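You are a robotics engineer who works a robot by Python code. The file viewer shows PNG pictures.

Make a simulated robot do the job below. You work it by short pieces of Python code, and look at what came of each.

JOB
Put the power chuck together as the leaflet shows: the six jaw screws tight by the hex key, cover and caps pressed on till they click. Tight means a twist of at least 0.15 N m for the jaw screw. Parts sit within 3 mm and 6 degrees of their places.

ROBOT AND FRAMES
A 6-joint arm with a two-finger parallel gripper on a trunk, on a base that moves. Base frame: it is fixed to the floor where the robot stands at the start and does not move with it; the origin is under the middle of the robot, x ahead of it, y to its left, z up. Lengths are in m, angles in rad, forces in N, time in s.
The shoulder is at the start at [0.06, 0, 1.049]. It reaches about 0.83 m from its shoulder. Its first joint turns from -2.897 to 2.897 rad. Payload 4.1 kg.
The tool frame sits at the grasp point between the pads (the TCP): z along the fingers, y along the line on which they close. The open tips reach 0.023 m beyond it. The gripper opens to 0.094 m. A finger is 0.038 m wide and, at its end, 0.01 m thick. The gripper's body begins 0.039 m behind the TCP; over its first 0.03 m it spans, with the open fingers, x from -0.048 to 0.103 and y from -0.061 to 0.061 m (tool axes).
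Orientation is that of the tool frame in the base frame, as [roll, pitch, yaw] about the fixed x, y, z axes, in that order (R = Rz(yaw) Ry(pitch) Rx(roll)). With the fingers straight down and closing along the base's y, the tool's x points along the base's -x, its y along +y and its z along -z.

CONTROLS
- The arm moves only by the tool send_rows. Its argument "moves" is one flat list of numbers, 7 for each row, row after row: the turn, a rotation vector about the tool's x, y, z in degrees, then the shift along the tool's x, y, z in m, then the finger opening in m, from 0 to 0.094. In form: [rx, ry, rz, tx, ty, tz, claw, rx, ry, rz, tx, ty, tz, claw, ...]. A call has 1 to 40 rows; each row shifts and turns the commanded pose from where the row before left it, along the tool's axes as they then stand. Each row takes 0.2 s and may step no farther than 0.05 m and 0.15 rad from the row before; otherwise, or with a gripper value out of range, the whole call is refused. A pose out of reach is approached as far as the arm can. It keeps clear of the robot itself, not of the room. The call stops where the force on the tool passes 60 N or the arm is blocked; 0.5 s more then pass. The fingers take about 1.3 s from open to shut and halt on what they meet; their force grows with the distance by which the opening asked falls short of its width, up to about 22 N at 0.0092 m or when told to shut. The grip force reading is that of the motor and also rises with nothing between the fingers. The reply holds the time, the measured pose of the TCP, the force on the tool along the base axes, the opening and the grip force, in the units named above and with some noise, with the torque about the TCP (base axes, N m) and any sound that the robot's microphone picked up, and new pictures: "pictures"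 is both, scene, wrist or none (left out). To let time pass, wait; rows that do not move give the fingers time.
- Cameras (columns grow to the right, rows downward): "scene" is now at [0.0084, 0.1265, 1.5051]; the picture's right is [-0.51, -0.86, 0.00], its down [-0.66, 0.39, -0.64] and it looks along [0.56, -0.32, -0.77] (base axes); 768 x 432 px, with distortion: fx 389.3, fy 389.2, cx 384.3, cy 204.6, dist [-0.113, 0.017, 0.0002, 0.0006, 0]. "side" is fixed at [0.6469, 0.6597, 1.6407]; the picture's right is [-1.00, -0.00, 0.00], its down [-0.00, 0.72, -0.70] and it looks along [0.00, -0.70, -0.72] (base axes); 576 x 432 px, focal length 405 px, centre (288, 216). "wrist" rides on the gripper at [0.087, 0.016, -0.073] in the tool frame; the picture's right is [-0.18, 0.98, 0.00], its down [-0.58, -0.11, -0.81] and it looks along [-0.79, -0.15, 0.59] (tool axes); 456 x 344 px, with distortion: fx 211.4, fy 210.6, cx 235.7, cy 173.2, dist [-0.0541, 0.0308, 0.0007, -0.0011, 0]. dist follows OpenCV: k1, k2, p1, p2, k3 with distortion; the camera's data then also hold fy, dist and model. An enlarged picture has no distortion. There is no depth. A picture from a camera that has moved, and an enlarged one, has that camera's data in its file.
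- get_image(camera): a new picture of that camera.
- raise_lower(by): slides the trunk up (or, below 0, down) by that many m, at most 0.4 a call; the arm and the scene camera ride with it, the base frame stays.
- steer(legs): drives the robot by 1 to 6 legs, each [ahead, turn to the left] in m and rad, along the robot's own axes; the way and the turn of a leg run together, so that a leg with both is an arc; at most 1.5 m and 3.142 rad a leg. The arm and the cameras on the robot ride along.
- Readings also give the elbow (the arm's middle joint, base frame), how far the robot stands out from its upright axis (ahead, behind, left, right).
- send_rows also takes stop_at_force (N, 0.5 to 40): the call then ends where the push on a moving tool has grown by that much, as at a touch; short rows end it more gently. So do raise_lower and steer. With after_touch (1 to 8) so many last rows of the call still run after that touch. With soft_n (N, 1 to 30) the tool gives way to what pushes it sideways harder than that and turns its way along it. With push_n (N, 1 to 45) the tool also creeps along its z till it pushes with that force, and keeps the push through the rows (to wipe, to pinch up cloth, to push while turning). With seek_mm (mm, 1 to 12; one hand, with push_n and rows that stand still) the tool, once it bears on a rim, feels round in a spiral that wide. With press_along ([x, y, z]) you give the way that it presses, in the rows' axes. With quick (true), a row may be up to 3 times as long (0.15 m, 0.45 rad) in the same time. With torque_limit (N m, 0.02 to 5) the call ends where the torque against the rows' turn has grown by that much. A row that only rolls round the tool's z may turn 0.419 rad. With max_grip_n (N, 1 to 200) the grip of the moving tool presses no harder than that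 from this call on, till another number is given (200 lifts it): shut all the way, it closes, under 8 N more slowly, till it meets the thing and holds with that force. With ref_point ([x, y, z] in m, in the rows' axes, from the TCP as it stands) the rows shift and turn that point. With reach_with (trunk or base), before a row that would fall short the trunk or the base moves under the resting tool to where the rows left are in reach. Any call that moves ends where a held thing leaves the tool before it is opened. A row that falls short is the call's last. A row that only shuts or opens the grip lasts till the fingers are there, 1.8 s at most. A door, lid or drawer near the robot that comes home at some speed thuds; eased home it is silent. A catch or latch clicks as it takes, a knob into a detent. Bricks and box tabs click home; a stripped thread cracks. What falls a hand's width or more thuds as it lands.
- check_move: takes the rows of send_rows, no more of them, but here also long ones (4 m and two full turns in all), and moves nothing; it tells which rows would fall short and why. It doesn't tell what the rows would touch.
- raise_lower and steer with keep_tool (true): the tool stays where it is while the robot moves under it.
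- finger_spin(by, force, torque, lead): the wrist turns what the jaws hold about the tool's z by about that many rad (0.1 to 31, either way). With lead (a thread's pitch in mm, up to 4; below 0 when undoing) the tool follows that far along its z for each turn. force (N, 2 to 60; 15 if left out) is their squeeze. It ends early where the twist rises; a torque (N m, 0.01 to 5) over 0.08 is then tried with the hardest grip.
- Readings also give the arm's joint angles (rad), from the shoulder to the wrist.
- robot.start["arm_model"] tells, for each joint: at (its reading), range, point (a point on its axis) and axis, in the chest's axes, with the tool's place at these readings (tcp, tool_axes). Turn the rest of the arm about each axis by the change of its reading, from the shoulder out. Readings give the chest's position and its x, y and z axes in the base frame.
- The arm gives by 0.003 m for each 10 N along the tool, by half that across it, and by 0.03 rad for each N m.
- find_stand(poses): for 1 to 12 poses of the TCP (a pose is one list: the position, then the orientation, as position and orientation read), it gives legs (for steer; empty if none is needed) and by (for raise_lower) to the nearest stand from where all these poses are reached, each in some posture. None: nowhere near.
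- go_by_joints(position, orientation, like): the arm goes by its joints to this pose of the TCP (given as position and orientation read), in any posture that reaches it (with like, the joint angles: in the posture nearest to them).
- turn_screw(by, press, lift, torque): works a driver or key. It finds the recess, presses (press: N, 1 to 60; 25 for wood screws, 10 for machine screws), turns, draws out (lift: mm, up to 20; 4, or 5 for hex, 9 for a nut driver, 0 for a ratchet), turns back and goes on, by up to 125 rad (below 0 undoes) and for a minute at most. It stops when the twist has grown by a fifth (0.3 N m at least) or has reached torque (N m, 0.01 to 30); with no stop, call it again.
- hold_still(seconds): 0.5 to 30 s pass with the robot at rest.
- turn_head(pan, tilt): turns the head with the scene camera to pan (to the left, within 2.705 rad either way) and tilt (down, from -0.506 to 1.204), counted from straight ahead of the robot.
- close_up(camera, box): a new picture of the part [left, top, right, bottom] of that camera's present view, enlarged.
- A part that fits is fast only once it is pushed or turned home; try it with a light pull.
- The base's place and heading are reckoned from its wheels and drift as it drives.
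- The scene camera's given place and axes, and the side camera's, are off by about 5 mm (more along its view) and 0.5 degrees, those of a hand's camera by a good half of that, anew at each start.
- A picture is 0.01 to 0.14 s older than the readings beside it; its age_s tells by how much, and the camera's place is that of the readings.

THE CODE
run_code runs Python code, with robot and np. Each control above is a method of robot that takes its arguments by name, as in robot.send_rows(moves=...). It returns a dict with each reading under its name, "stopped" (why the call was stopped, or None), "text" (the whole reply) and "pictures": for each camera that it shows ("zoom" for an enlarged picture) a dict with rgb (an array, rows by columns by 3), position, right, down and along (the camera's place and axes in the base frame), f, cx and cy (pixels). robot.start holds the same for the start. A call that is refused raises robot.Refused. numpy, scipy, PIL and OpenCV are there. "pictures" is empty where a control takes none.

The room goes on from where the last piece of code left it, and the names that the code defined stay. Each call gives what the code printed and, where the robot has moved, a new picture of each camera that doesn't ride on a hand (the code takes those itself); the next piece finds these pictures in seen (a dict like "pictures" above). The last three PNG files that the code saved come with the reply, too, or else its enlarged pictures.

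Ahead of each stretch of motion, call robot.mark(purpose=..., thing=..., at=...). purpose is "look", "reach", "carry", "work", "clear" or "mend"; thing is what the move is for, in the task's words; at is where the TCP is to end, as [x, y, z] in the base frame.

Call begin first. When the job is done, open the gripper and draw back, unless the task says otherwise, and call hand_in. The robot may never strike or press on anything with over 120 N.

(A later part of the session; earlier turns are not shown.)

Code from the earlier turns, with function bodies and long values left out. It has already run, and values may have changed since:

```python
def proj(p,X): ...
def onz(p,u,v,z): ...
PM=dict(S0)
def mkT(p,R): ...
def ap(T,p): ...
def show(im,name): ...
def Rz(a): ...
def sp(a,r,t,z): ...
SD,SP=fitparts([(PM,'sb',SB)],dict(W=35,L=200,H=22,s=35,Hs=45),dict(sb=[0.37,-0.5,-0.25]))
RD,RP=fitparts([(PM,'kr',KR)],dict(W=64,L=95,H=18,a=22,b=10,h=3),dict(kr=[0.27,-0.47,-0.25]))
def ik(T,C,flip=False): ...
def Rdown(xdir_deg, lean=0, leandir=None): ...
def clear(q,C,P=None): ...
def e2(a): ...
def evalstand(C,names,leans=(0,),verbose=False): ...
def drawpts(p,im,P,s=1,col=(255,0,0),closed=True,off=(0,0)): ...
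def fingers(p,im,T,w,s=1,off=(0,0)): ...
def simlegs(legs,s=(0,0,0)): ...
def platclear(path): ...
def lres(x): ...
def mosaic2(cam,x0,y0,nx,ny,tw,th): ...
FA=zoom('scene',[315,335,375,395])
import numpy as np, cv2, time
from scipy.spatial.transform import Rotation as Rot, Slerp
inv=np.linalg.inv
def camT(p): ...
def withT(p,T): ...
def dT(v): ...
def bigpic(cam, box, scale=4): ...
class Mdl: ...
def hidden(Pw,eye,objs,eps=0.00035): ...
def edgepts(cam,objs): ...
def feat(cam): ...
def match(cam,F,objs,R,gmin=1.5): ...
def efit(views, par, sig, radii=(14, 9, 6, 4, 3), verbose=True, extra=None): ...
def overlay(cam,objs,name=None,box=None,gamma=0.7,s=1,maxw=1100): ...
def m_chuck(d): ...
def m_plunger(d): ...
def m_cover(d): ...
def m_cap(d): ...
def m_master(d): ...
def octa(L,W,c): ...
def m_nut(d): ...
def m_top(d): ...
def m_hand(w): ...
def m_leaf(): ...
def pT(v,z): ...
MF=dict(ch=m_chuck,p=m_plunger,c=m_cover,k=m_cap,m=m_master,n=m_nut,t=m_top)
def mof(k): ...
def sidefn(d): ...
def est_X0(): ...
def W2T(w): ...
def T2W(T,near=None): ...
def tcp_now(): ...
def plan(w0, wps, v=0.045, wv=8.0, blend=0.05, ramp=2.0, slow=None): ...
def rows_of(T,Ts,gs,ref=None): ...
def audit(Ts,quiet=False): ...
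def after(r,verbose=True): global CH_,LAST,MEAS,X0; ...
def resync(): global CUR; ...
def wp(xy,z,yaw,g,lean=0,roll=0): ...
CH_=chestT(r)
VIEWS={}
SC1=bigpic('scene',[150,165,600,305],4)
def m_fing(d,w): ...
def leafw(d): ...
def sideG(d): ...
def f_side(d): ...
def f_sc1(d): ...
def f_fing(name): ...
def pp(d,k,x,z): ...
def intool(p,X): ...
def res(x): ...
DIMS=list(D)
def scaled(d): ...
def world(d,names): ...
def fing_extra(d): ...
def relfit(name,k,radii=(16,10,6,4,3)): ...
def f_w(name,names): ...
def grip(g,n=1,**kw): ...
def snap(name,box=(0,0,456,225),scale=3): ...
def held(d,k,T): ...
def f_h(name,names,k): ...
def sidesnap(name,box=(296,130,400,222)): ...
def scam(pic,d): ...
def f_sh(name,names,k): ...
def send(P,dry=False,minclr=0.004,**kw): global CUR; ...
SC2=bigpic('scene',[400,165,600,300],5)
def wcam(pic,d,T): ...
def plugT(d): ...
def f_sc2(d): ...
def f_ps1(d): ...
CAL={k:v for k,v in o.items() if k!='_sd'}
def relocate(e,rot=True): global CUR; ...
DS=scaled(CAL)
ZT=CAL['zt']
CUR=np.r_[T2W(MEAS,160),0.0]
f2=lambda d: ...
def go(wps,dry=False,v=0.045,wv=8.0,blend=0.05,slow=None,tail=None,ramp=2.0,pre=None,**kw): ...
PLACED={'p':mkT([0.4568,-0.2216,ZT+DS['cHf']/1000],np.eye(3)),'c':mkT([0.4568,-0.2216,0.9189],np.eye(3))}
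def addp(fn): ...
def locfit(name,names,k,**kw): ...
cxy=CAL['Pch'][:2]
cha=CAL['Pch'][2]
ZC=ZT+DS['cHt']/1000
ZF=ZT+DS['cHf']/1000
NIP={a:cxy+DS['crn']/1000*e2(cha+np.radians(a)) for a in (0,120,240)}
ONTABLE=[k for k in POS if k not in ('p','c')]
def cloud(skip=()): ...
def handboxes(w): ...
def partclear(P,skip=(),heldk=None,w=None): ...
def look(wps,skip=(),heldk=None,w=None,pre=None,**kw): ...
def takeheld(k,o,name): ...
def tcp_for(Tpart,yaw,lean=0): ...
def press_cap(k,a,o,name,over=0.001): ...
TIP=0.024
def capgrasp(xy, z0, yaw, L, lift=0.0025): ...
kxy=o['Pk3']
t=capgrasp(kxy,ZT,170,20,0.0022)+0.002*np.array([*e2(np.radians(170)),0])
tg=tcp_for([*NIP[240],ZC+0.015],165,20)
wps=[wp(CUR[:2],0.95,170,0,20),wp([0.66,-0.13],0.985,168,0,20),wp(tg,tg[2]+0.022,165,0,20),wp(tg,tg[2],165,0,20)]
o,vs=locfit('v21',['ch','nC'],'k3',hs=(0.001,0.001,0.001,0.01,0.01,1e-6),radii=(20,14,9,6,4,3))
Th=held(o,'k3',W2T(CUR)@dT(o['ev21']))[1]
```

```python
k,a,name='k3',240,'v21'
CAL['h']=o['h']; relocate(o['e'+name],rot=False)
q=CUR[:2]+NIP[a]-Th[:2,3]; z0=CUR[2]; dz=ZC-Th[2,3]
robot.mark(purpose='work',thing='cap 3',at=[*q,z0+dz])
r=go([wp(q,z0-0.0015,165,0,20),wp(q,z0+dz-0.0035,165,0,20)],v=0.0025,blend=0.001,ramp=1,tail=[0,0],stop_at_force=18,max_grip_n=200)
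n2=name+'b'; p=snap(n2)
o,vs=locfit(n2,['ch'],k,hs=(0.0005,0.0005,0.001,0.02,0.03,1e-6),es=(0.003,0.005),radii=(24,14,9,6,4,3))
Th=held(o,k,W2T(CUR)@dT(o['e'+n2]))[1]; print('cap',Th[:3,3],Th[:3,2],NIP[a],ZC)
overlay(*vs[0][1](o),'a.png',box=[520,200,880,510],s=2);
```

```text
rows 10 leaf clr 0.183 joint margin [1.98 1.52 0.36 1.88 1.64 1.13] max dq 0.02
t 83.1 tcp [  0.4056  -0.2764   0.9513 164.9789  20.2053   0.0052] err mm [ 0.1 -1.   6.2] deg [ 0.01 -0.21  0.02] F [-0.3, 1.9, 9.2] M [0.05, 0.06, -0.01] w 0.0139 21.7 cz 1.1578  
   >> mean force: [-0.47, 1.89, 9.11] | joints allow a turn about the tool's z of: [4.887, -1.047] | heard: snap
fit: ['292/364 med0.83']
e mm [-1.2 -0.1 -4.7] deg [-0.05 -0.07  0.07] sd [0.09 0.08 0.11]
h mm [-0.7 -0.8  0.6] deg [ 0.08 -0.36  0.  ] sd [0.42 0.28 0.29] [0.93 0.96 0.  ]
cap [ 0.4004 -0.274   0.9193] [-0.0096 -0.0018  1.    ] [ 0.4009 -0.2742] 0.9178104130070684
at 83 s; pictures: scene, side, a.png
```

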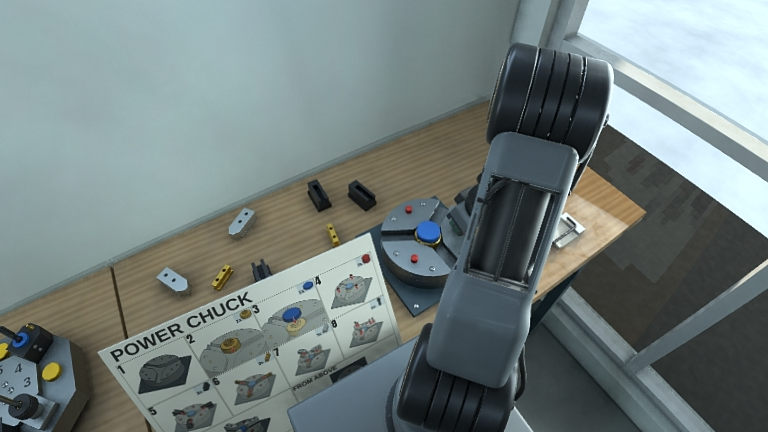

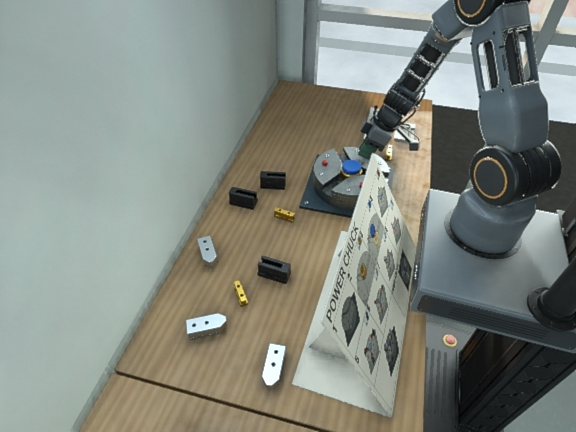

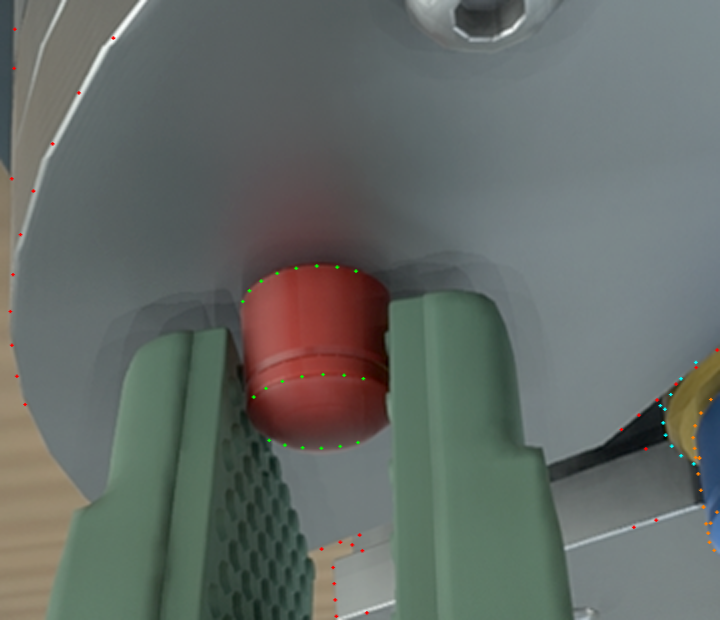

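```python
PLACED['k3']=mkT([*NIP[240],ZC+0.0012],np.eye(3))
relocate([0,0,-0.001,0,0,0],rot=False)
def pick_w(k,xl,tipz,g,near,lean=0):
    v=CAL['P'+k]; yw=np.degrees(v[2])+180; yw+=360*np.round((near-yw)/360)
    return wp(v[:2]+xl*e2(v[2]),ZT+tipz+TIP,yw,g,lean)
def up(w,dz,g=None):
    w=np.array(w,float); w[2]+=dz
    if g is not None: w[6]=g
    return w
g=pick_w('mC',0.039,0.0262,0.044,338); print(g)
robot.mark(purpose='clear',thing='cap 3',at=[*CUR[:2],0.985])
r=send(np.array([np.r_[CUR[:2],CUR[2]+0.003,CUR[3:6],0.024]]))
wps=[wp(CUR[:2],0.995,170,0.03,17),wp([0.58,-0.2],1.0,250,0.044,5),wp([0.67,-0.03],0.99,320,0.044),up(g,0.055),g]
P=look(wps,skip=('k3','mC'),blend=[0.02,0.08,0.08,0.03])
robot.mark(purpose='reach',thing='master jaw 1',at=g[:3])
r=go(wps,blend=[0.02,0.08,0.08,0.03],minclr=0.02,slow=(0.012,0.012))
p=snap('v22'); o,vs=locfit('v22',['mC','nA','nB'],None,radii=(24,14,9,6,4,3),es=(0.002,0.004))
overlay(*vs[0][1](o),'a.png',maxw=1000);
print(ap(inv(W2T(CUR)@dT(o['ev22'])),[*CAL['PmC'][:2],ZT]))
```

```text
[np.float64(0.669139671276636), np.float64(0.08104613450812244), np.float64(0.89858234831096), np.float64(338.3543869468213), 0, 0, 0.044]
t 84.0 tcp [  0.4074  -0.2757   0.9506 165.0185  20.1738   0.065 ] err mm [ 2.3 -0.4  1.5] deg [ 0.06 -0.17 -0.02] F [0.7, 0.1, -0.7] M [-0.02, -0.01, 0.02] w 0.0241 0.1 cz 1.1577  
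   >> joints allow a turn about the tool's z of: [4.712, -1.222]
rows 26 leaf clr 0.076 joint margin [1.98 1.26 0.37 2.01 1.23 0.25] max dq 0.25
parts ((0.0135, 'ch', 2, 0), 0.139)
rows 28 leaf clr 0.076 joint margin [1.98 1.26 0.37 2.01 1.23 0.25] max dq 0.25
t 89.9 tcp [  0.671    0.0808   0.901  338.5217  -0.0632   0.392 ] err mm [ 1.8 -0.3  2.4] deg [ 0.39  0.06 -0.17] F [0.3, -0.3, -0.3] M [0.01, 0.01, 0.0] w 0.0431 0.1 cz 1.1577  
   >> joints allow a turn about the tool's z of: [5.76, -0.175]
fit: ['251/275 med0.56']
e mm [ 3.  -0.3 -2.3] deg [ 0.36  0.03 -0.12] sd [0.09 0.05 0.11]
[0.036  0.0007 0.0525]
at 90 s; pictures: scene, side, a.png
```

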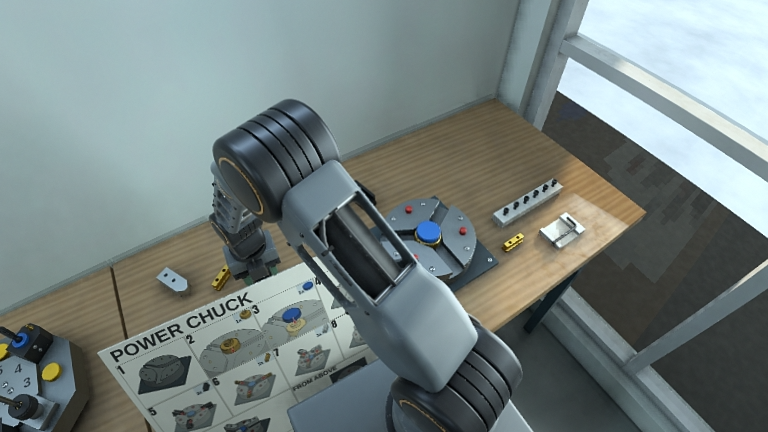

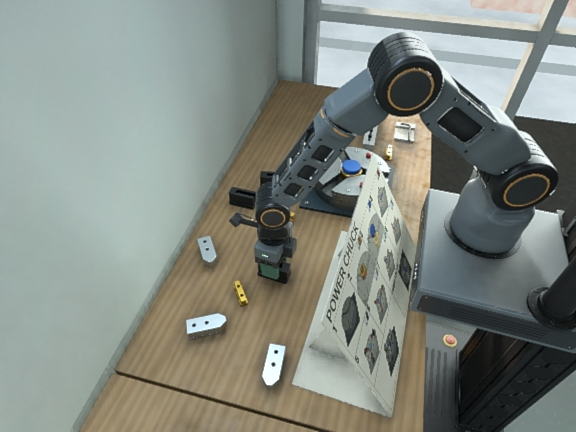

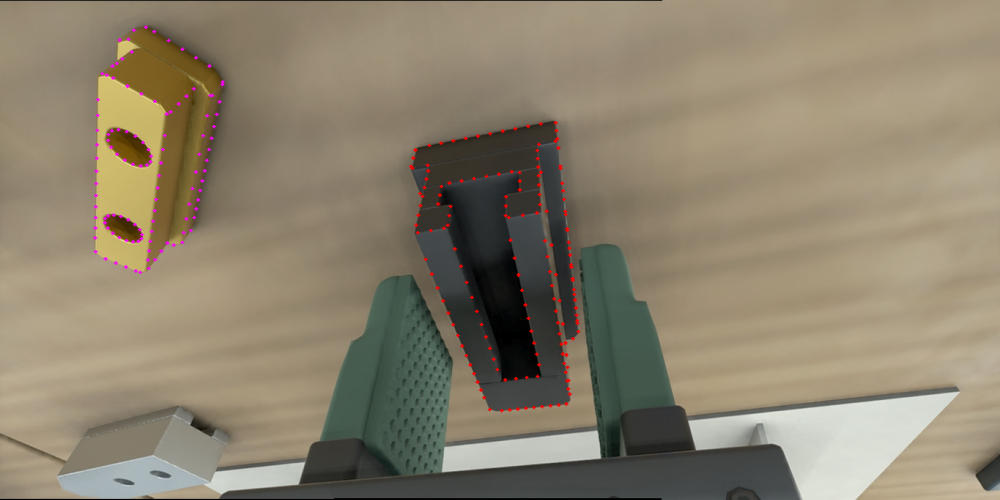

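```python
def slotT(a,r,z):
    # part frame at radius r (its rear end), heading to the chuck's centre
    aa=cha+np.radians(a); return mkT([*(cxy+r*e2(aa)),z],Rz(aa+np.pi))
def w_for(Tp,near,g=0.0):
    return np.r_[T2W(Tp@inv(CAL['H0']@dT(CAL['h'])),near),g]
def settle_take(k,o,name,g,gw):
    # move to the planned grasp g from the measured pose, then the part is in hand
    relocate(o['e'+name],rot=False); w=np.array(g,float); w[6]=gw; w[3:6]=CUR[3:6]
    CAL['H0']=inv(W2T(w))@pT(o['P'+k],ZT); CAL['h']=np.zeros(6); ONTABLE.remove(k); return w
w=settle_take('mC',o,'v22',g,0.034)
ML=DS['mL']/1000
hv=w_for(slotT(-60,0.105+0.008+ML,ZF+0.0015),284); print(hv)
wps=[up(w,0.06,0),wp([0.64,-0.12],0.995,320,0),up(hv,0.045),hv]
P=np.vstack([w,np.r_[w[:6],0],plan(np.r_[w[:6],0],wps,v=0.035,blend=[0.04,0.1,0.035],slow=(0.01,0.012))])
audit([W2T(x) for x in P]); print(partclear(P[3:],heldk='mC',w=0.028))
robot.mark(purpose='carry',thing='master jaw 1',at=list(w_for(slotT(-60,0.0295+ML,ZF),284)[:3]))
r=send(P,minclr=0.02,max_grip_n=200)
p=snap('v23'); sidesnap('v23')
o,vs=locfit('v23',['ch'],'mC',hs=(0.001,0.001,0.001,0.01,0.02,0.01),radii=(24,14,9,6,4,3),es=(0.002,0.004))
def report(o,k,name,Tref):
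    Th=held(o,k,W2T(CUR)@dT(o['e'+name]))[1]; E=inv(Tref)@Th; print('rel mm',(E[:3,3]*1000).round(2),'deg',np.degrees(Rot.from_matrix(E[:3,:3]).as_rotvec()).round(2)); return E
E=report(o,'mC','v23',slotT(-60,0.105+ML,ZF)); print('front',(ap(E,[ML,0,0])-[ML,0,0])*1000)
overlay(*vs[0][1](o),'a.png',maxw=1100); overlay(*vs[1][1](o),'b.png',s=1.3);
```

```text
[  0.4912  -0.3638   0.9461 284.004    0.       0.       0.    ]
rows 22 leaf clr 0.076 joint margin [2.17 1.23 0.7  2.86 1.18 0.13] max dq 0.08
((0.0083, 'ch', 6, 18), 0.142)
rows 22 leaf clr 0.076 joint margin [2.17 1.23 0.7  2.86 1.18 0.13] max dq 0.08
t 95.0 tcp [  0.4914  -0.3638   0.9472 284.3341   0.1608   0.2004] err mm [0.1 0.  1.1] deg [ 0.2  -0.16 -0.33] F [0.0, 0.4, -5.4] M [0.03, 0.02, -0.02] w 0.0279 21.4 cz 1.1577  
   >> joints allow a turn about the tool's z of: [5.76, -0.175]
fit: ['156/172 med0.43', '564/589 med0.28']
e mm [0.8 1.3 1.5] deg [ 0.03 -0.04 -0.13] sd [0.31 0.19 0.27]
h mm [-0.8 -0.  -0.3] deg [ 0.02 -0.06 -0.25] sd [0.14 0.08 0.21] [0.16 0.15 0.13]
rel mm [-9.51  1.15 -0.31] deg [-0.01 -0.11 -0.12]
front [-9.5093  0.9974 -0.1722]
at 95 s; pictures: scene, side, a.png, b.png
```

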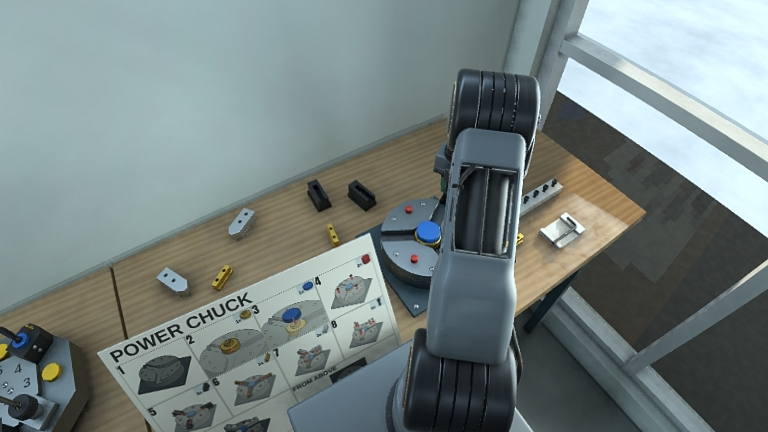

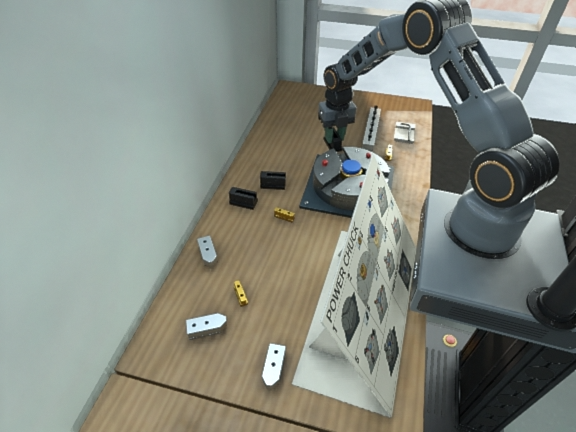

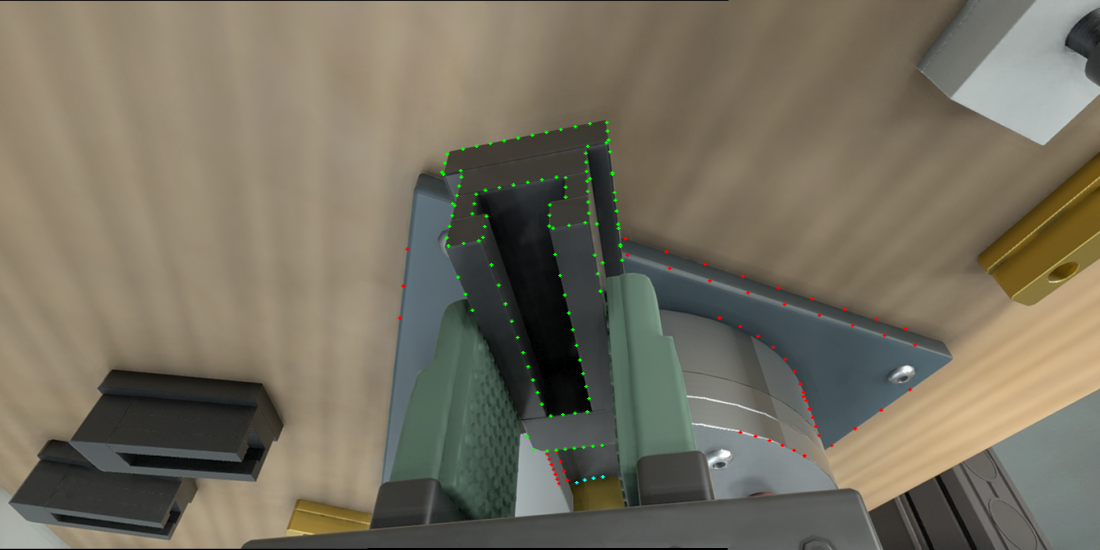

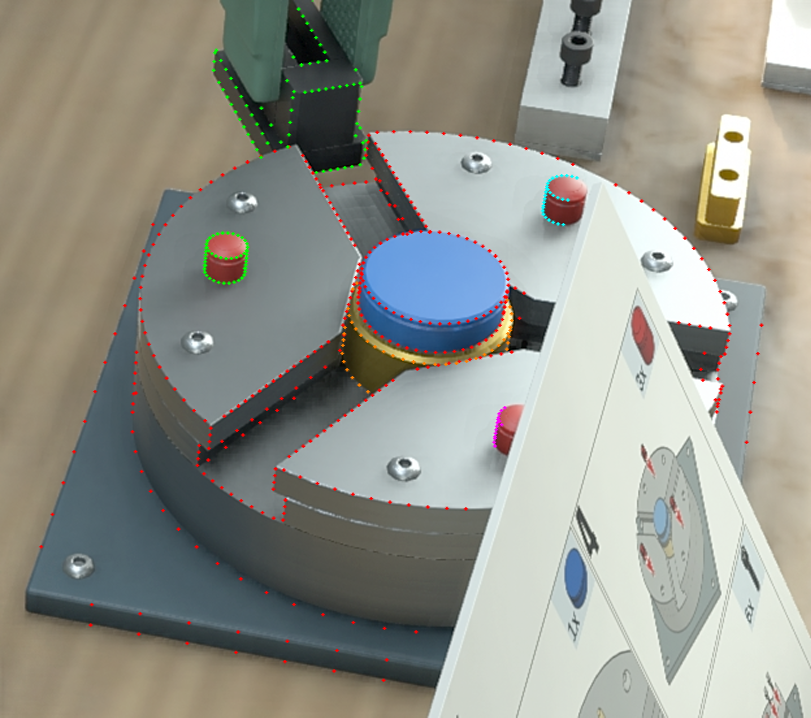

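```python
o,vs=locfit('v23',['ch','mA','mB','nA','nC'],'mC',hs=(0.001,0.001,0.001,0.01,0.02,0.01),radii=(14,9,6,4,3),es=(0.002,0.004))
E=report(o,'mC','v23',slotT(-60,0.105+ML,ZF)); print('front',(ap(E,[ML,0,0])-[ML,0,0])*1000)
def adopt(o,name):
    CAL['h']=o['h']; relocate(o['e'+name],rot=True)
adopt(o,'v23'); yw=CUR[3]
w1_=w_for(slotT(-60,0.105+0.004+ML,ZF+0.0006),yw); w2_=w_for(slotT(-60,0.105-0.012+ML,ZF+0.0006),yw)
robot.mark(purpose='work',thing='master jaw 1',at=list(w_for(slotT(-60,0.0295+ML,ZF),yw)[:3]))
r=go([w1_,w2_],v=0.003,blend=0.002,ramp=1,stop_at_force=7)
p=snap('v24'); sidesnap('v24')
o,vs=locfit('v24',['ch','mA','mB','nA','nC'],'mC',hs=(0.0005,0.0005,0.0005,0.005,0.01,0.005),radii=(14,9,6,4,3),es=(0.002,0.004))
E=report(o,'mC','v24',slotT(-60,0.105+ML,ZF)); print('front',(ap(E,[ML,0,0])-[ML,0,0])*1000)
overlay(*vs[1][1](o),'b.png',box=[120,0,420,240],s=2.5);
```

```text
fit: ['505/535 med0.36', '679/717 med0.30']
e mm [0.9 1.3 1.3] deg [ 0.11 -0.13 -0.26] sd [0.14 0.11 0.13]
h mm [-0.7 -0.  -0.4] deg [ 0.06 -0.04 -0.27] sd [0.13 0.08 0.17] [0.16 0.15 0.13]
rel mm [-9.47  1.02 -0.29] deg [-0.05 -0.17 -0.01]
front [-9.4735  1.0071 -0.0666]
rows 9 leaf clr 0.158 joint margin [2.17 1.23 0.92 2.86 1.24 0.16] max dq 0.01
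t 97.0 tcp [  0.4877  -0.3442   0.9463 284.323    0.127    0.0989] err mm [ 1.7 -0.4  0.7] deg [ 0.04 -0.17 -0.05] F [-0.6, -0.9, -2.3] M [0.02, 0.04, 0.0] w 0.0279 21.9 cz 1.1578  
   >> joints allow a turn about the tool's z of: [5.76, -0.175]
fit: ['496/525 med0.39', '663/697 med0.32']
e mm [ 1.9 -0.1  0.5] deg [ 0.11 -0.16  0.01] sd [0.13 0.11 0.1 ]
h mm [-0.6 -0.1 -0.6] deg [-0.06 -0.07 -0.31] sd [0.12 0.08 0.16] [0.14 0.15 0.13]
rel mm [10.33 -0.28 -0.12] deg [-0.22 -0.19 -0.05]
front [10.331  -0.3373  0.1205]
at 97 s; pictures: scene, side, b.png
```

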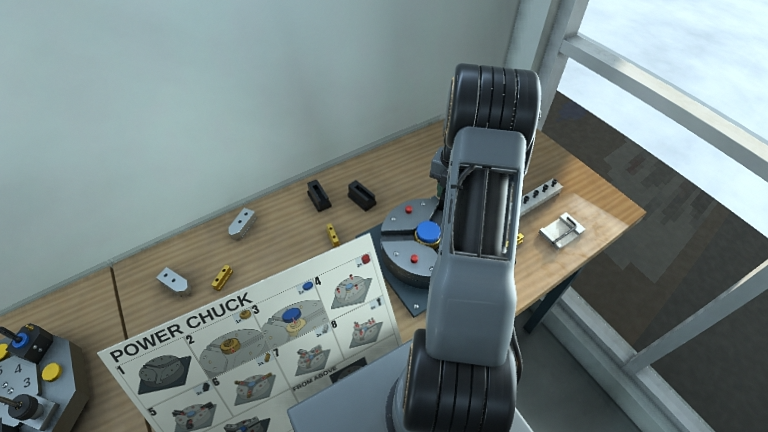

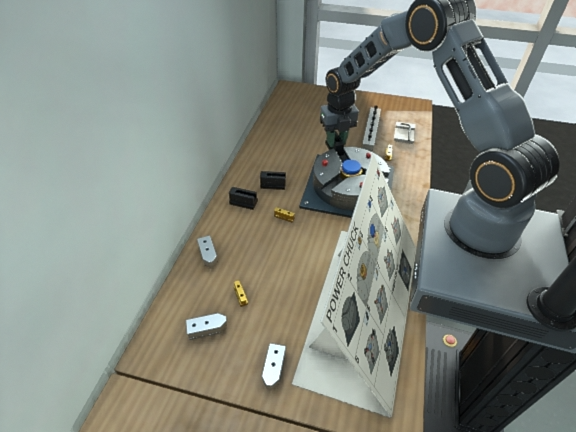

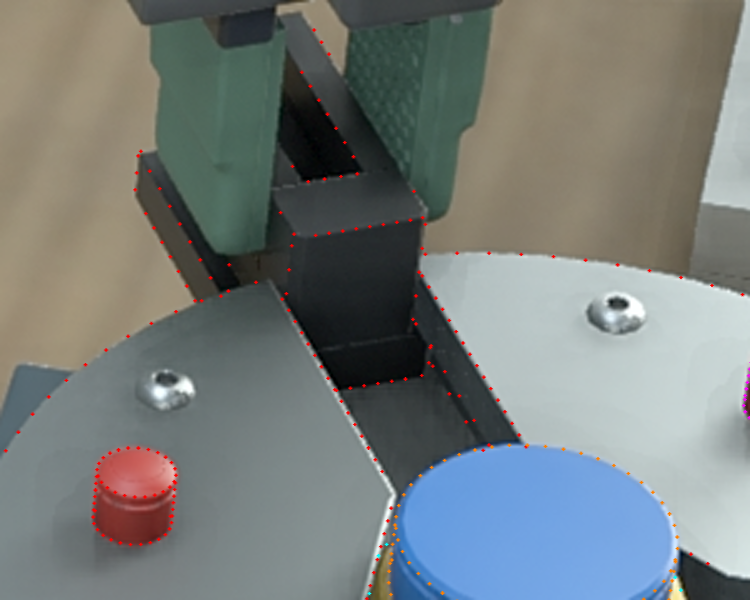

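```python
# leaflet top view: x to the right, y up; slot toward the viewer points down
def lv(a,r,t=0):
    p=sp(a+90,r,t,0); return [p[0],p[1]]
src=np.float32([[361,149],[459,203],[332,274],[402,126],[320,171],[470,164],[451,242],[299,259],[362,292]])
dst=np.float32([lv(0,76.1),lv(-120,76.1),lv(120,76.1),lv(0,77.9,-41.4),lv(0,77.9,41.4),lv(-120,77.9,41.4),lv(-120,77.9,-41.4),lv(120,77.9,-41.4),lv(120,77.9,41.4)])
Hh,_=cv2.findHomography(src,dst); print(cv2.perspectiveTransform(src[None],Hh)[0]-dst)
S=np.array([[4,0,520],[0,-4,520],[0,0,1.]]); im=cv2.warpPerspective(np.array(FA['rgb']),S@Hh,(1040,1040),flags=cv2.INTER_CUBIC); im=((im/255.)**0.6*255).astype(np.uint8)
for a in (60,-60,180):
    for r_,t_ in ((102.5,15.9),(102.5,-15.9),(87.6,0),(61.6,0),(21.6,4.9),(21.6,-4.9)):
        x,y=lv(a,r_,t_); cv2.circle(im,(int(520+4*x),int(520-4*y)),3,(255,255,0),-1)
cv2.circle(im,(520,520),420,(0,255,0),1)
show(im[60:980,60:980],'a.png')
```

```text
[[-0.2104  0.701 ]
 [ 0.065   0.1317]
 [ 0.1891  0.0805]
 [ 0.544  -0.5837]
 [-0.3342 -0.5696]
 [-0.0206  0.4092]
 [-0.4557 -0.3029]
 [-0.1098  0.4389]
 [ 0.3327 -0.305 ]]
at 97 s; pictures: a.png
```

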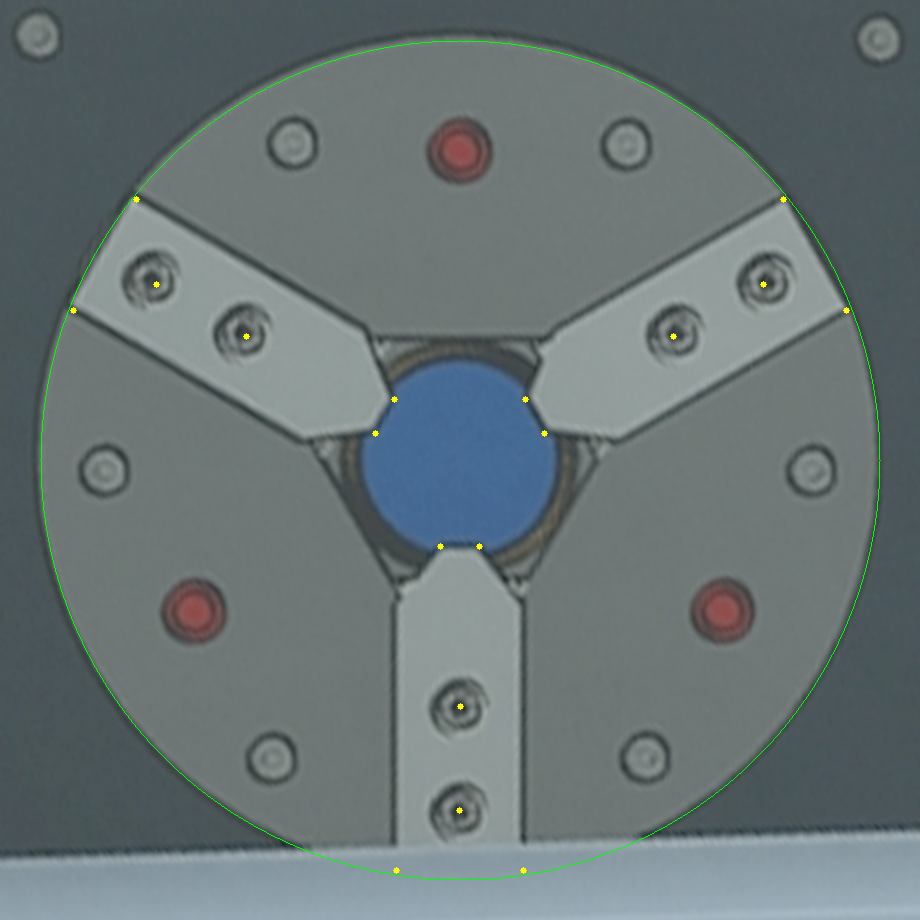

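```python
adopt(o,'v24'); yw=CUR[3]
w2_=w_for(slotT(-60,0.105-0.016+ML,ZF+0.0003),yw); w3_=w_for(slotT(-60,0.1026,ZF+0.0002),yw)
r=go([w2_,w3_],v=0.005,blend=0.002,ramp=1,tail=[0],stop_at_force=9)
p=snap('v25'); sidesnap('v25')
o,vs=locfit('v25',['ch','mA','mB','nA','nC'],'mC',hs=(0.0005,0.0005,0.0005,0.005,0.01,0.005),radii=(14,9,6,4,3),es=(0.002,0.004))
E=report(o,'mC','v25',slotT(-60,0.1026,ZF))
overlay(*vs[0][1](o),'a.png',maxw=900); overlay(*vs[1][1](o),'b.png',box=[120,0,460,340],s=2);
```

```text
rows 16 leaf clr 0.163 joint margin [2.18 1.27 0.66 2.86 1.29 0.18] max dq 0.02
t 100.4 tcp [  0.4724  -0.2799   0.9468 284.3896  -0.4168   0.0692] err mm [1.7 2.5 1.5] deg [ 0.13  0.35 -0.08] F [2.8, -0.5, -3.2] M [0.12, -0.03, -0.01] w 0.0279 21.9 cz 1.1577  
   >> joints allow a turn about the tool's z of: [5.76, -0.175]
fit: ['502/588 med0.45', '587/615 med0.30']
e mm [-1.   0.3 -0.1] deg [0.1 0.3 0.1] sd [0.07 0.06 0.07]
h mm [-0.7  0.  -0.5] deg [ 0.08 -0.11 -0.23] sd [0.13 0.12 0.18] [0.19 0.15 0.14]
rel mm [0.63 0.39 0.59] deg [ 0.03  0.26 -0.03]
at 100 s; pictures: scene, side, a.png, b.png
```

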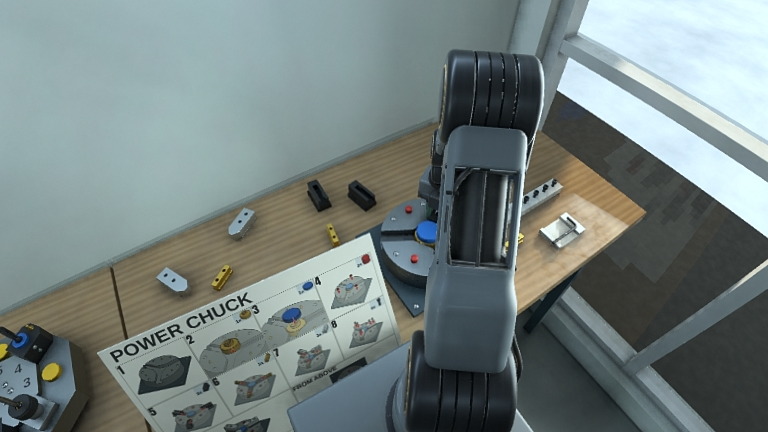

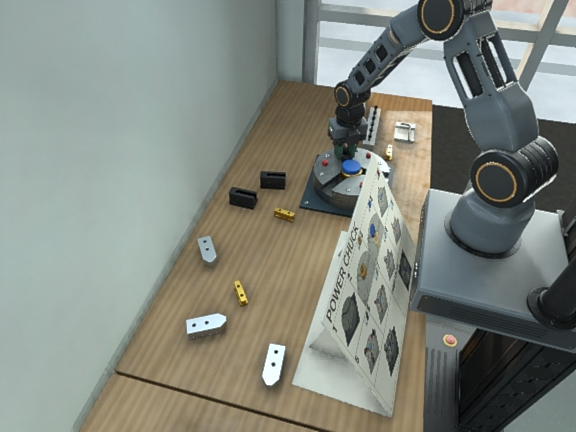

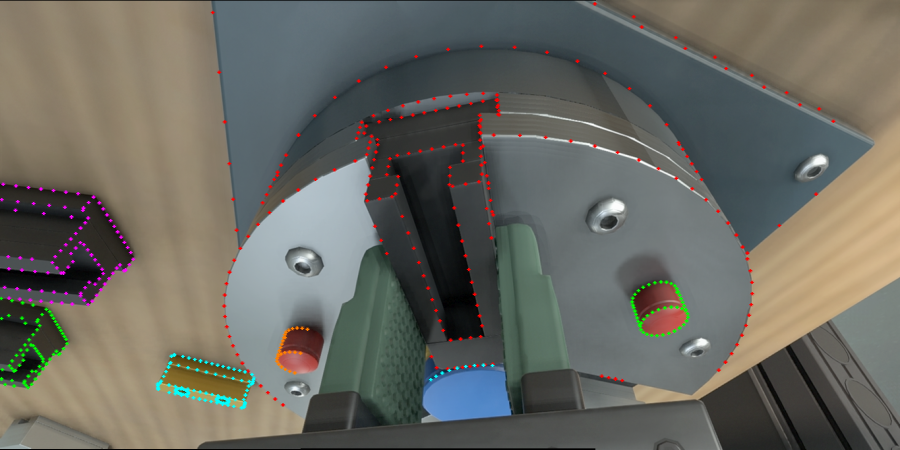

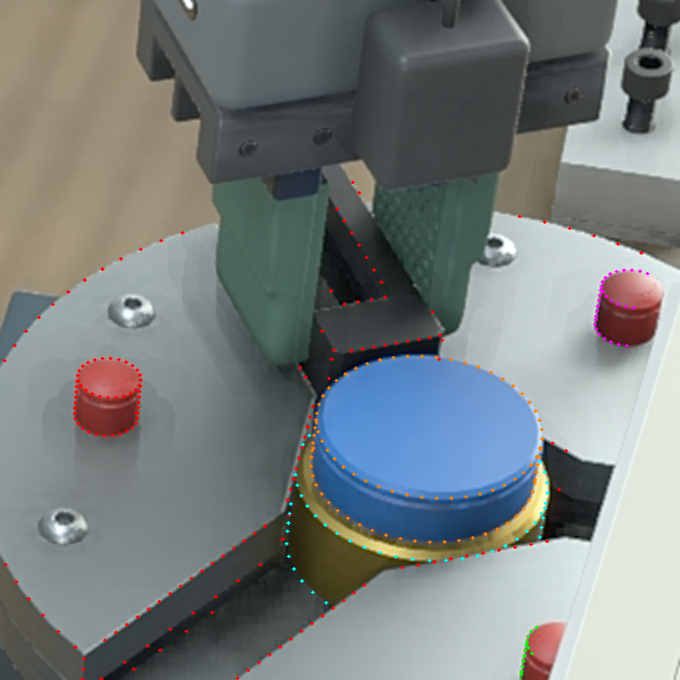

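```python
def put(k,o,name,z=None):
    Th=held(o,k,W2T(CUR)@dT(o['e'+name]))[1]
    PLACED[k]=mkT([Th[0,3],Th[1,3],Th[2,3] if z is None else z],Rz(np.arctan2(Th[1,0],Th[0,0])))
put('mC',o,'v25',ZF)
relocate(o['ev25']+[0,0,-0.0008,0,0,0],rot=False)
g=pick_w('mA',0.039,0.0262,0.044,180); print(g)
robot.mark(purpose='clear',thing='master jaw 1',at=[*CUR[:2],0.985])
r=grip(0.038)
wps=[wp(CUR[:2],0.985,CUR[3],0.04),wp([0.62,-0.22],0.985,215,0.044),up(g,0.05),g]
P=look(wps,skip=('mC','mA'),blend=[0.015,0.08,0.03])
robot.mark(purpose='reach',thing='master jaw 2',at=g[:3])
r=go(wps,blend=[0.015,0.08,0.03],minclr=0.02,slow=(0.012,0.012))
p=snap('v26'); o,vs=locfit('v26',['mA','nA','mB','tC'],None,radii=(24,14,9,6,4,3),es=(0.002,0.004))
overlay(*vs[0][1](o),'a.png',maxw=700);
print(ap(inv(W2T(CUR)@dT(o['ev26'])),[*CAL['PmA'][:2],ZT]))
```

```text
[np.float64(0.7612915339557207), np.float64(-0.16589670512630472), np.float64(0.89858234831096), np.float64(161.03033817206315), 0, 0, 0.044]
t 101.2 tcp [  0.4723  -0.2799   0.9467 284.3852  -0.4017   0.0673] err mm [2.2 1.7 0.5] deg [ 0.12  0.33 -0.07] F [-0.3, -0.1, -0.3] M [0.0, 0.01, -0.02] w 0.038 0.0 cz 1.1577  
   >> mean force: [0.35, -0.08, -0.94] | joints allow a turn about the tool's z of: [5.76, -0.175]
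rows 19 leaf clr 0.058 joint margin [2.23 0.9  0.66 2.86 1.03 0.23] max dq 0.18
parts ((0.0171, 'ch', 4, 0), 0.054)
rows 21 leaf clr 0.058 joint margin [2.23 0.9  0.66 2.86 1.04 0.23] max dq 0.18
t 105.9 tcp [  0.7615  -0.1637   0.8987 160.9638  -0.0326   0.3662] err mm [0.2 2.2 0.1] deg [0.37 0.03 0.07] F [0.6, -0.5, 1.0] M [-0.02, -0.02, -0.02] w 0.044 0.1 cz 1.1577  
   >> joints allow a turn about the tool's z of: [2.967, -2.793]
fit: ['210/223 med0.51']
e mm [ 0.2 -0.1  1.3] deg [ 0.29 -0.04  0.02] sd [0.09 0.05 0.11]
[0.0388 0.0003 0.0489]
at 106 s; pictures: scene, side, a.png
```

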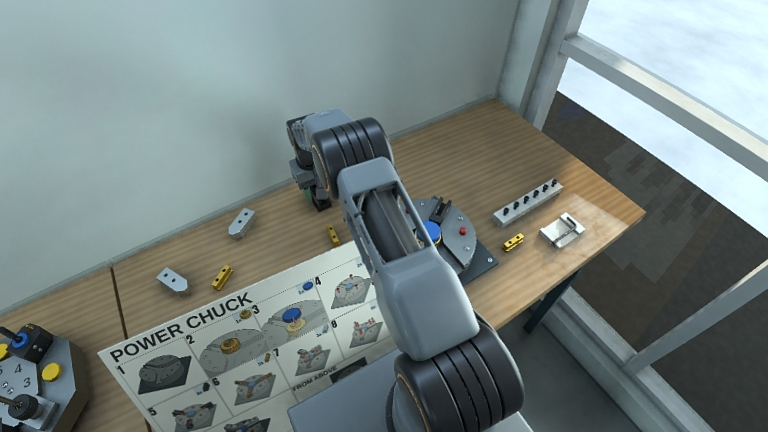

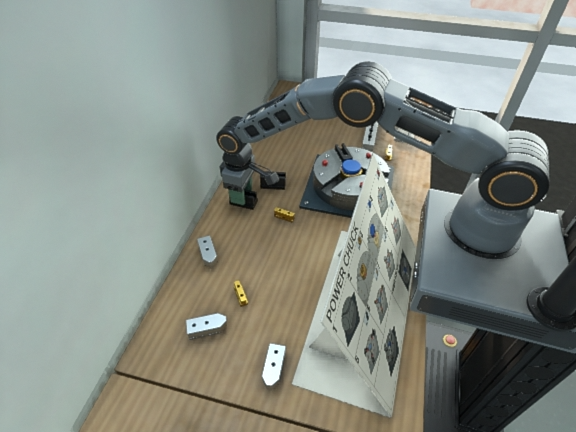

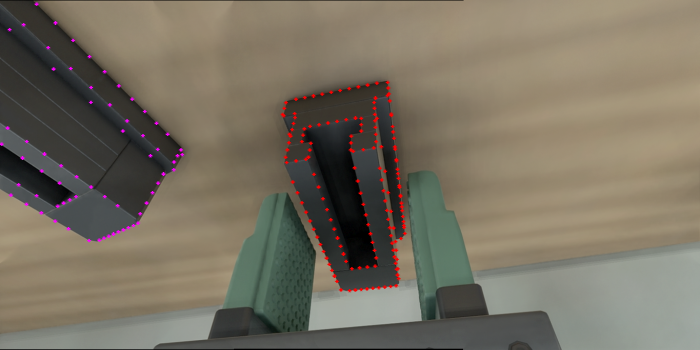

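```python
def m_box(m,x0,x1,y0,y1,z0,z1,n=(10,10)):
    sq=[(x0,y0),(x1,y0),(x1,y1),(x0,y1)]; m.box(x0,x1,y0,y1,z0,z1); m.poly(sq,z1,[n[0],n[1],n[0],n[1]]); m.poly(sq,z0,[n[0],n[1],n[0],n[1]])
    for c in sq: m.seg((*c,z0),(*c,z1),3)
def m_block(d):
    m=Mdl(); m_box(m,-d['bW']/2,d['bW']/2,-d['bL']/2,d['bL']/2,0,d['bH'],(6,24)); return m
def m_screw(d):
    # origin: underside of the head
    m=Mdl(); m.can((0,0),d['sR'],0,d['sH']-0.5,5); m.arc((0,0),d['sR'],0,20); m.arc((0,0),d['sR'],d['sH']-0.5,20); m.can((0,0),d['sr'],-d['sL'],0,8); m.arc((0,0),d['sr'],-d['sL']+0.5,10); return m
def m_rest(d):
    m=Mdl(); W,L,H,a,b,h=[d['r'+k] for k in 'WLHabh']
    m_box(m,-W/2,W/2,-L/2,-L/2+a,0,H,(10,4)); m_box(m,-W/2,W/2,L/2-b,L/2,0,H,(10,2)); m.box(-W/2,W/2,-L/2,L/2,0,h)
    for x in (-W/2,W/2): m.seg((x,-L/2+a,h),(x,L/2-b,h),8); m.seg((x,-L/2+a,0),(x,L/2-b,0),8)
    return m
new=dict(bW=36.,bL=224.,bH=21.,sR=6.5,sH=8.,sr=3.8,sL=30.,sz=33.,ss=36.1,rW=64.,rL=99.6,rH=12.6,ra=23.7,rb=9.2,rh=3.5)
CAL.update(new); DIMS+= [k for k in new if k not in DIMS]; MF.update(b=m_block,s=m_screw,r=m_rest)
G=sideG(CAL); dy=np.arctan2(G[1,0],G[0,0])
def fromside(v):
    u=proj(PM,[v[0],v[1],0.85])[0]; X=onz(scam(PM,CAL),*u,ZT); return np.r_[X[:2],v[2]+dy]
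CAL['Pb']=fromside(SP['sb']); CAL['Pr']=fromside(RP['kr'])
INBLOCK=[0,1,2,3,4,5]
def screwT(d,i): 
    ds=scaled(d); return pT(d['Pb'],d['zt'])@mkT([d.get('sx%d'%i,0),(2.5-i)*ds['ss']/1000+d.get('sy%d'%i,0),ds['sz']/1000],np.eye(3))
_world=world
def world(d,names):
    o=_world(d,[n for n in names if n!='screws'])
    if 'screws' in names: o+=[(m_screw(scaled(d)),screwT(d,i)) for i in INBLOCK]
    return o
fa=lambda d:(scam(PM,d),world(d,['b','r','screws','ch'])+[leafw(d)]); fb=lambda d:(withT(SC2,camT(SC1)@dT(d['dc'])),world(d,['b','r','screws']))
def f_e(name,names,e):
    def fn(d):
        d=dict(d); d['e'+name]=e; return f_w(name,names)(d)
    return fn
o=efit([(PM,fa),(SC2,fb),(VIEWS['v3'][0],f_w('v3',['b','r','screws','ch']))],CAL,dict(Pb=[.002,.002,.01],Pr=[.002,.002,.01],bW=.5,bL=1,bH=1,sR=.3,sH=.5,sr=.3,sz=1,ss=.3,rW=1,rL=1,rH=1,ra=1,rb=1,rh=1),radii=(6,4,3,3))
CAL.update({k:v for k,v in o.items() if k!='_sd'}); DS=scaled(CAL); print(CAL['Pb'],CAL['Pr'],{k:round(float(DS[k]),1) for k in new})
overlay(*fb(CAL),'a.png',box=[420,50,950,450],s=2)
EXTRA=[('b',m_block(DS),pT(CAL['Pb'],ZT)),('r',m_rest(DS),pT(CAL['Pr'],ZT)),('ch',m_chuck(DS),pT(CAL['Pch'],ZT))]+[('s%d'%i,m_screw(DS),screwT(CAL,i)) for i in INBLOCK]
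ONTABLE=[k for k in ONTABLE if k!='ch']
```

```text
fit: ['794/838 med0.26', '488/495 med0.16', '608/657 med0.29']
[ 0.3415 -0.5114 -0.279 ] [ 0.2335 -0.4888 -0.2775] {'bW': 36.2, 'bL': 224.2, 'bH': 21.2, 'sR': 6.3, 'sH': 8.2, 'sr': 3.6, 'sL': 30.1, 'sz': 33.5, 'ss': 36.0, 'rW': 63.9, 'rL': 99.9, 'rH': 12.3, 'ra': 23.7, 'rb': 9.8, 'rh': 2.4}
at 106 s; pictures: a.png
```

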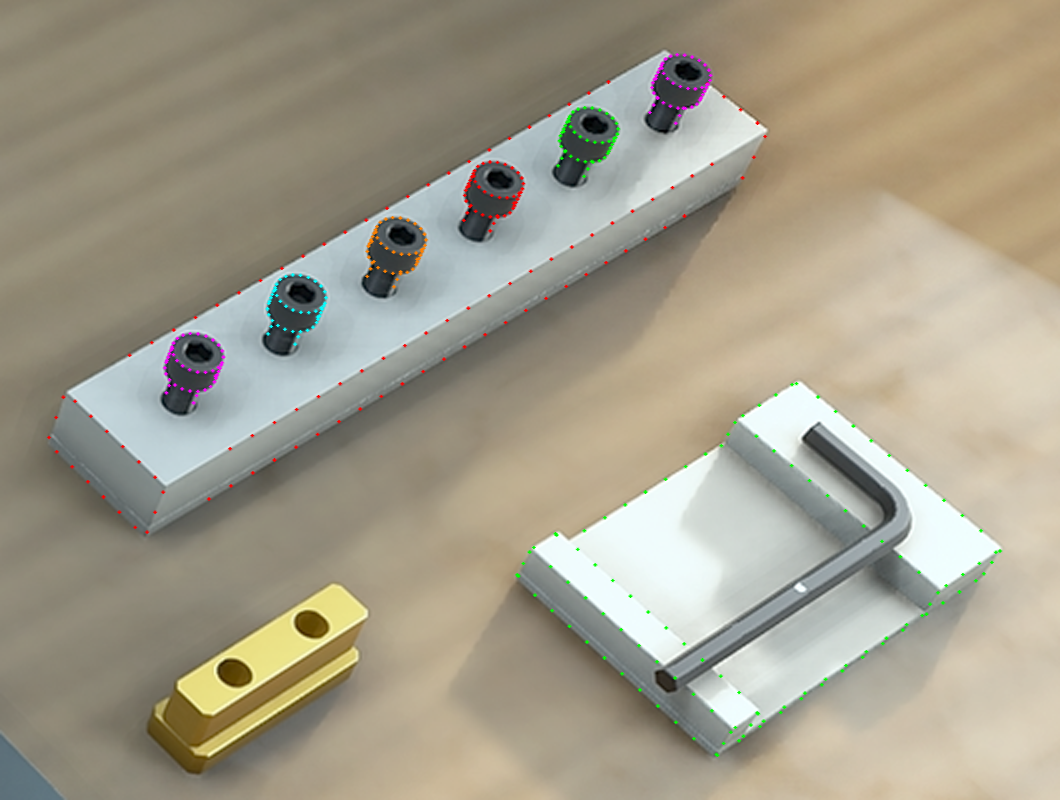

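```python
o,vs=locfit('v26',['mA','nA','mB','tC'],None,radii=(24,14,9,6,4,3),es=(0.002,0.004))
w=settle_take('mA',o,'v26',g,0.034)
hv=w_for(slotT(180,0.105+0.007+ML,ZF+0.0018),164); print(hv)
wps=[up(w,0.065,0),wp([0.6,-0.2],1.005,162,0),up(hv,0.055),hv]
P=np.vstack([w,np.r_[w[:6],0],plan(np.r_[w[:6],0],wps,v=0.035,blend=[0.04,0.1,0.025],slow=(0.01,0.012))])
c=audit([W2T(x) for x in P]); pc_=partclear(P[3:],heldk='mA',w=0.028); print(pc_)
cm=robot.check_move(moves=rows_of(W2T(CUR),[W2T(x) for x in P],P[:,6])); print(cm['text'])
assert cm['text'].startswith('every row') and pc_[0][0]>0.004
robot.mark(purpose='carry',thing='master jaw 2',at=list(w_for(slotT(180,0.1026,ZF),164)[:3]))
r=send(P,minclr=0.02)
p=snap('v27')
LM=['ch','b','screws','nC','nA','mB']
o,vs=locfit('v27',LM,'mA',hs=(0.001,0.001,0.001,0.01,0.02,0.01),radii=(24,14,9,6,4,3),es=(0.002,0.004))
E=report(o,'mA','v27',slotT(180,0.105+ML,ZF)); print('front',(ap(E,[ML,0,0])-[ML,0,0])*1000)
overlay(*vs[0][1](o),'a.png',maxw=1100);
```

```text
fit: ['210/223 med0.51']
e mm [ 0.2 -0.1  1.3] deg [ 0.29 -0.04  0.02] sd [0.09 0.05 0.11]
[  0.3155  -0.1812   0.9464 164.004    0.       0.       0.    ]
rows 21 leaf clr 0.058 joint margin [1.97 0.9  0.06 2.86 1.03 2.07] max dq 0.16
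((0.0074, 'ch', 6, 17), 0.054)
every row is in reach
rows 21 leaf clr 0.058 joint margin [1.97 0.9  0.06 2.86 1.03 2.07] max dq 0.16
t 110.8 tcp [  0.3169  -0.1808   0.9476 163.9484   0.1966   0.3762] err mm [1.4 0.4 1.2] deg [ 0.38 -0.2   0.06] F [-0.5, 0.1, -5.1] M [0.01, -0.02, -0.02] w 0.028 21.9 cz 1.1577  
   >> joints allow a turn about the tool's z of: [3.84, -2.094]
fit: ['546/577 med0.35']
e mm [1.4 0.5 0.7] deg [ 0.4  -0.08  0.08] sd [0.19 0.16 0.18]
h mm [-0.1 -0.   0.6] deg [ 0.14  0.19 -0.16] sd [0.15 0.09 0.23] [0.17 0.17 0.15]
rel mm [-8.42  0.17  1.72] deg [-0.26  0.11 -0.24]
front [-8.4245 -0.139   1.5821]
at 111 s; pictures: scene, side, a.png
```

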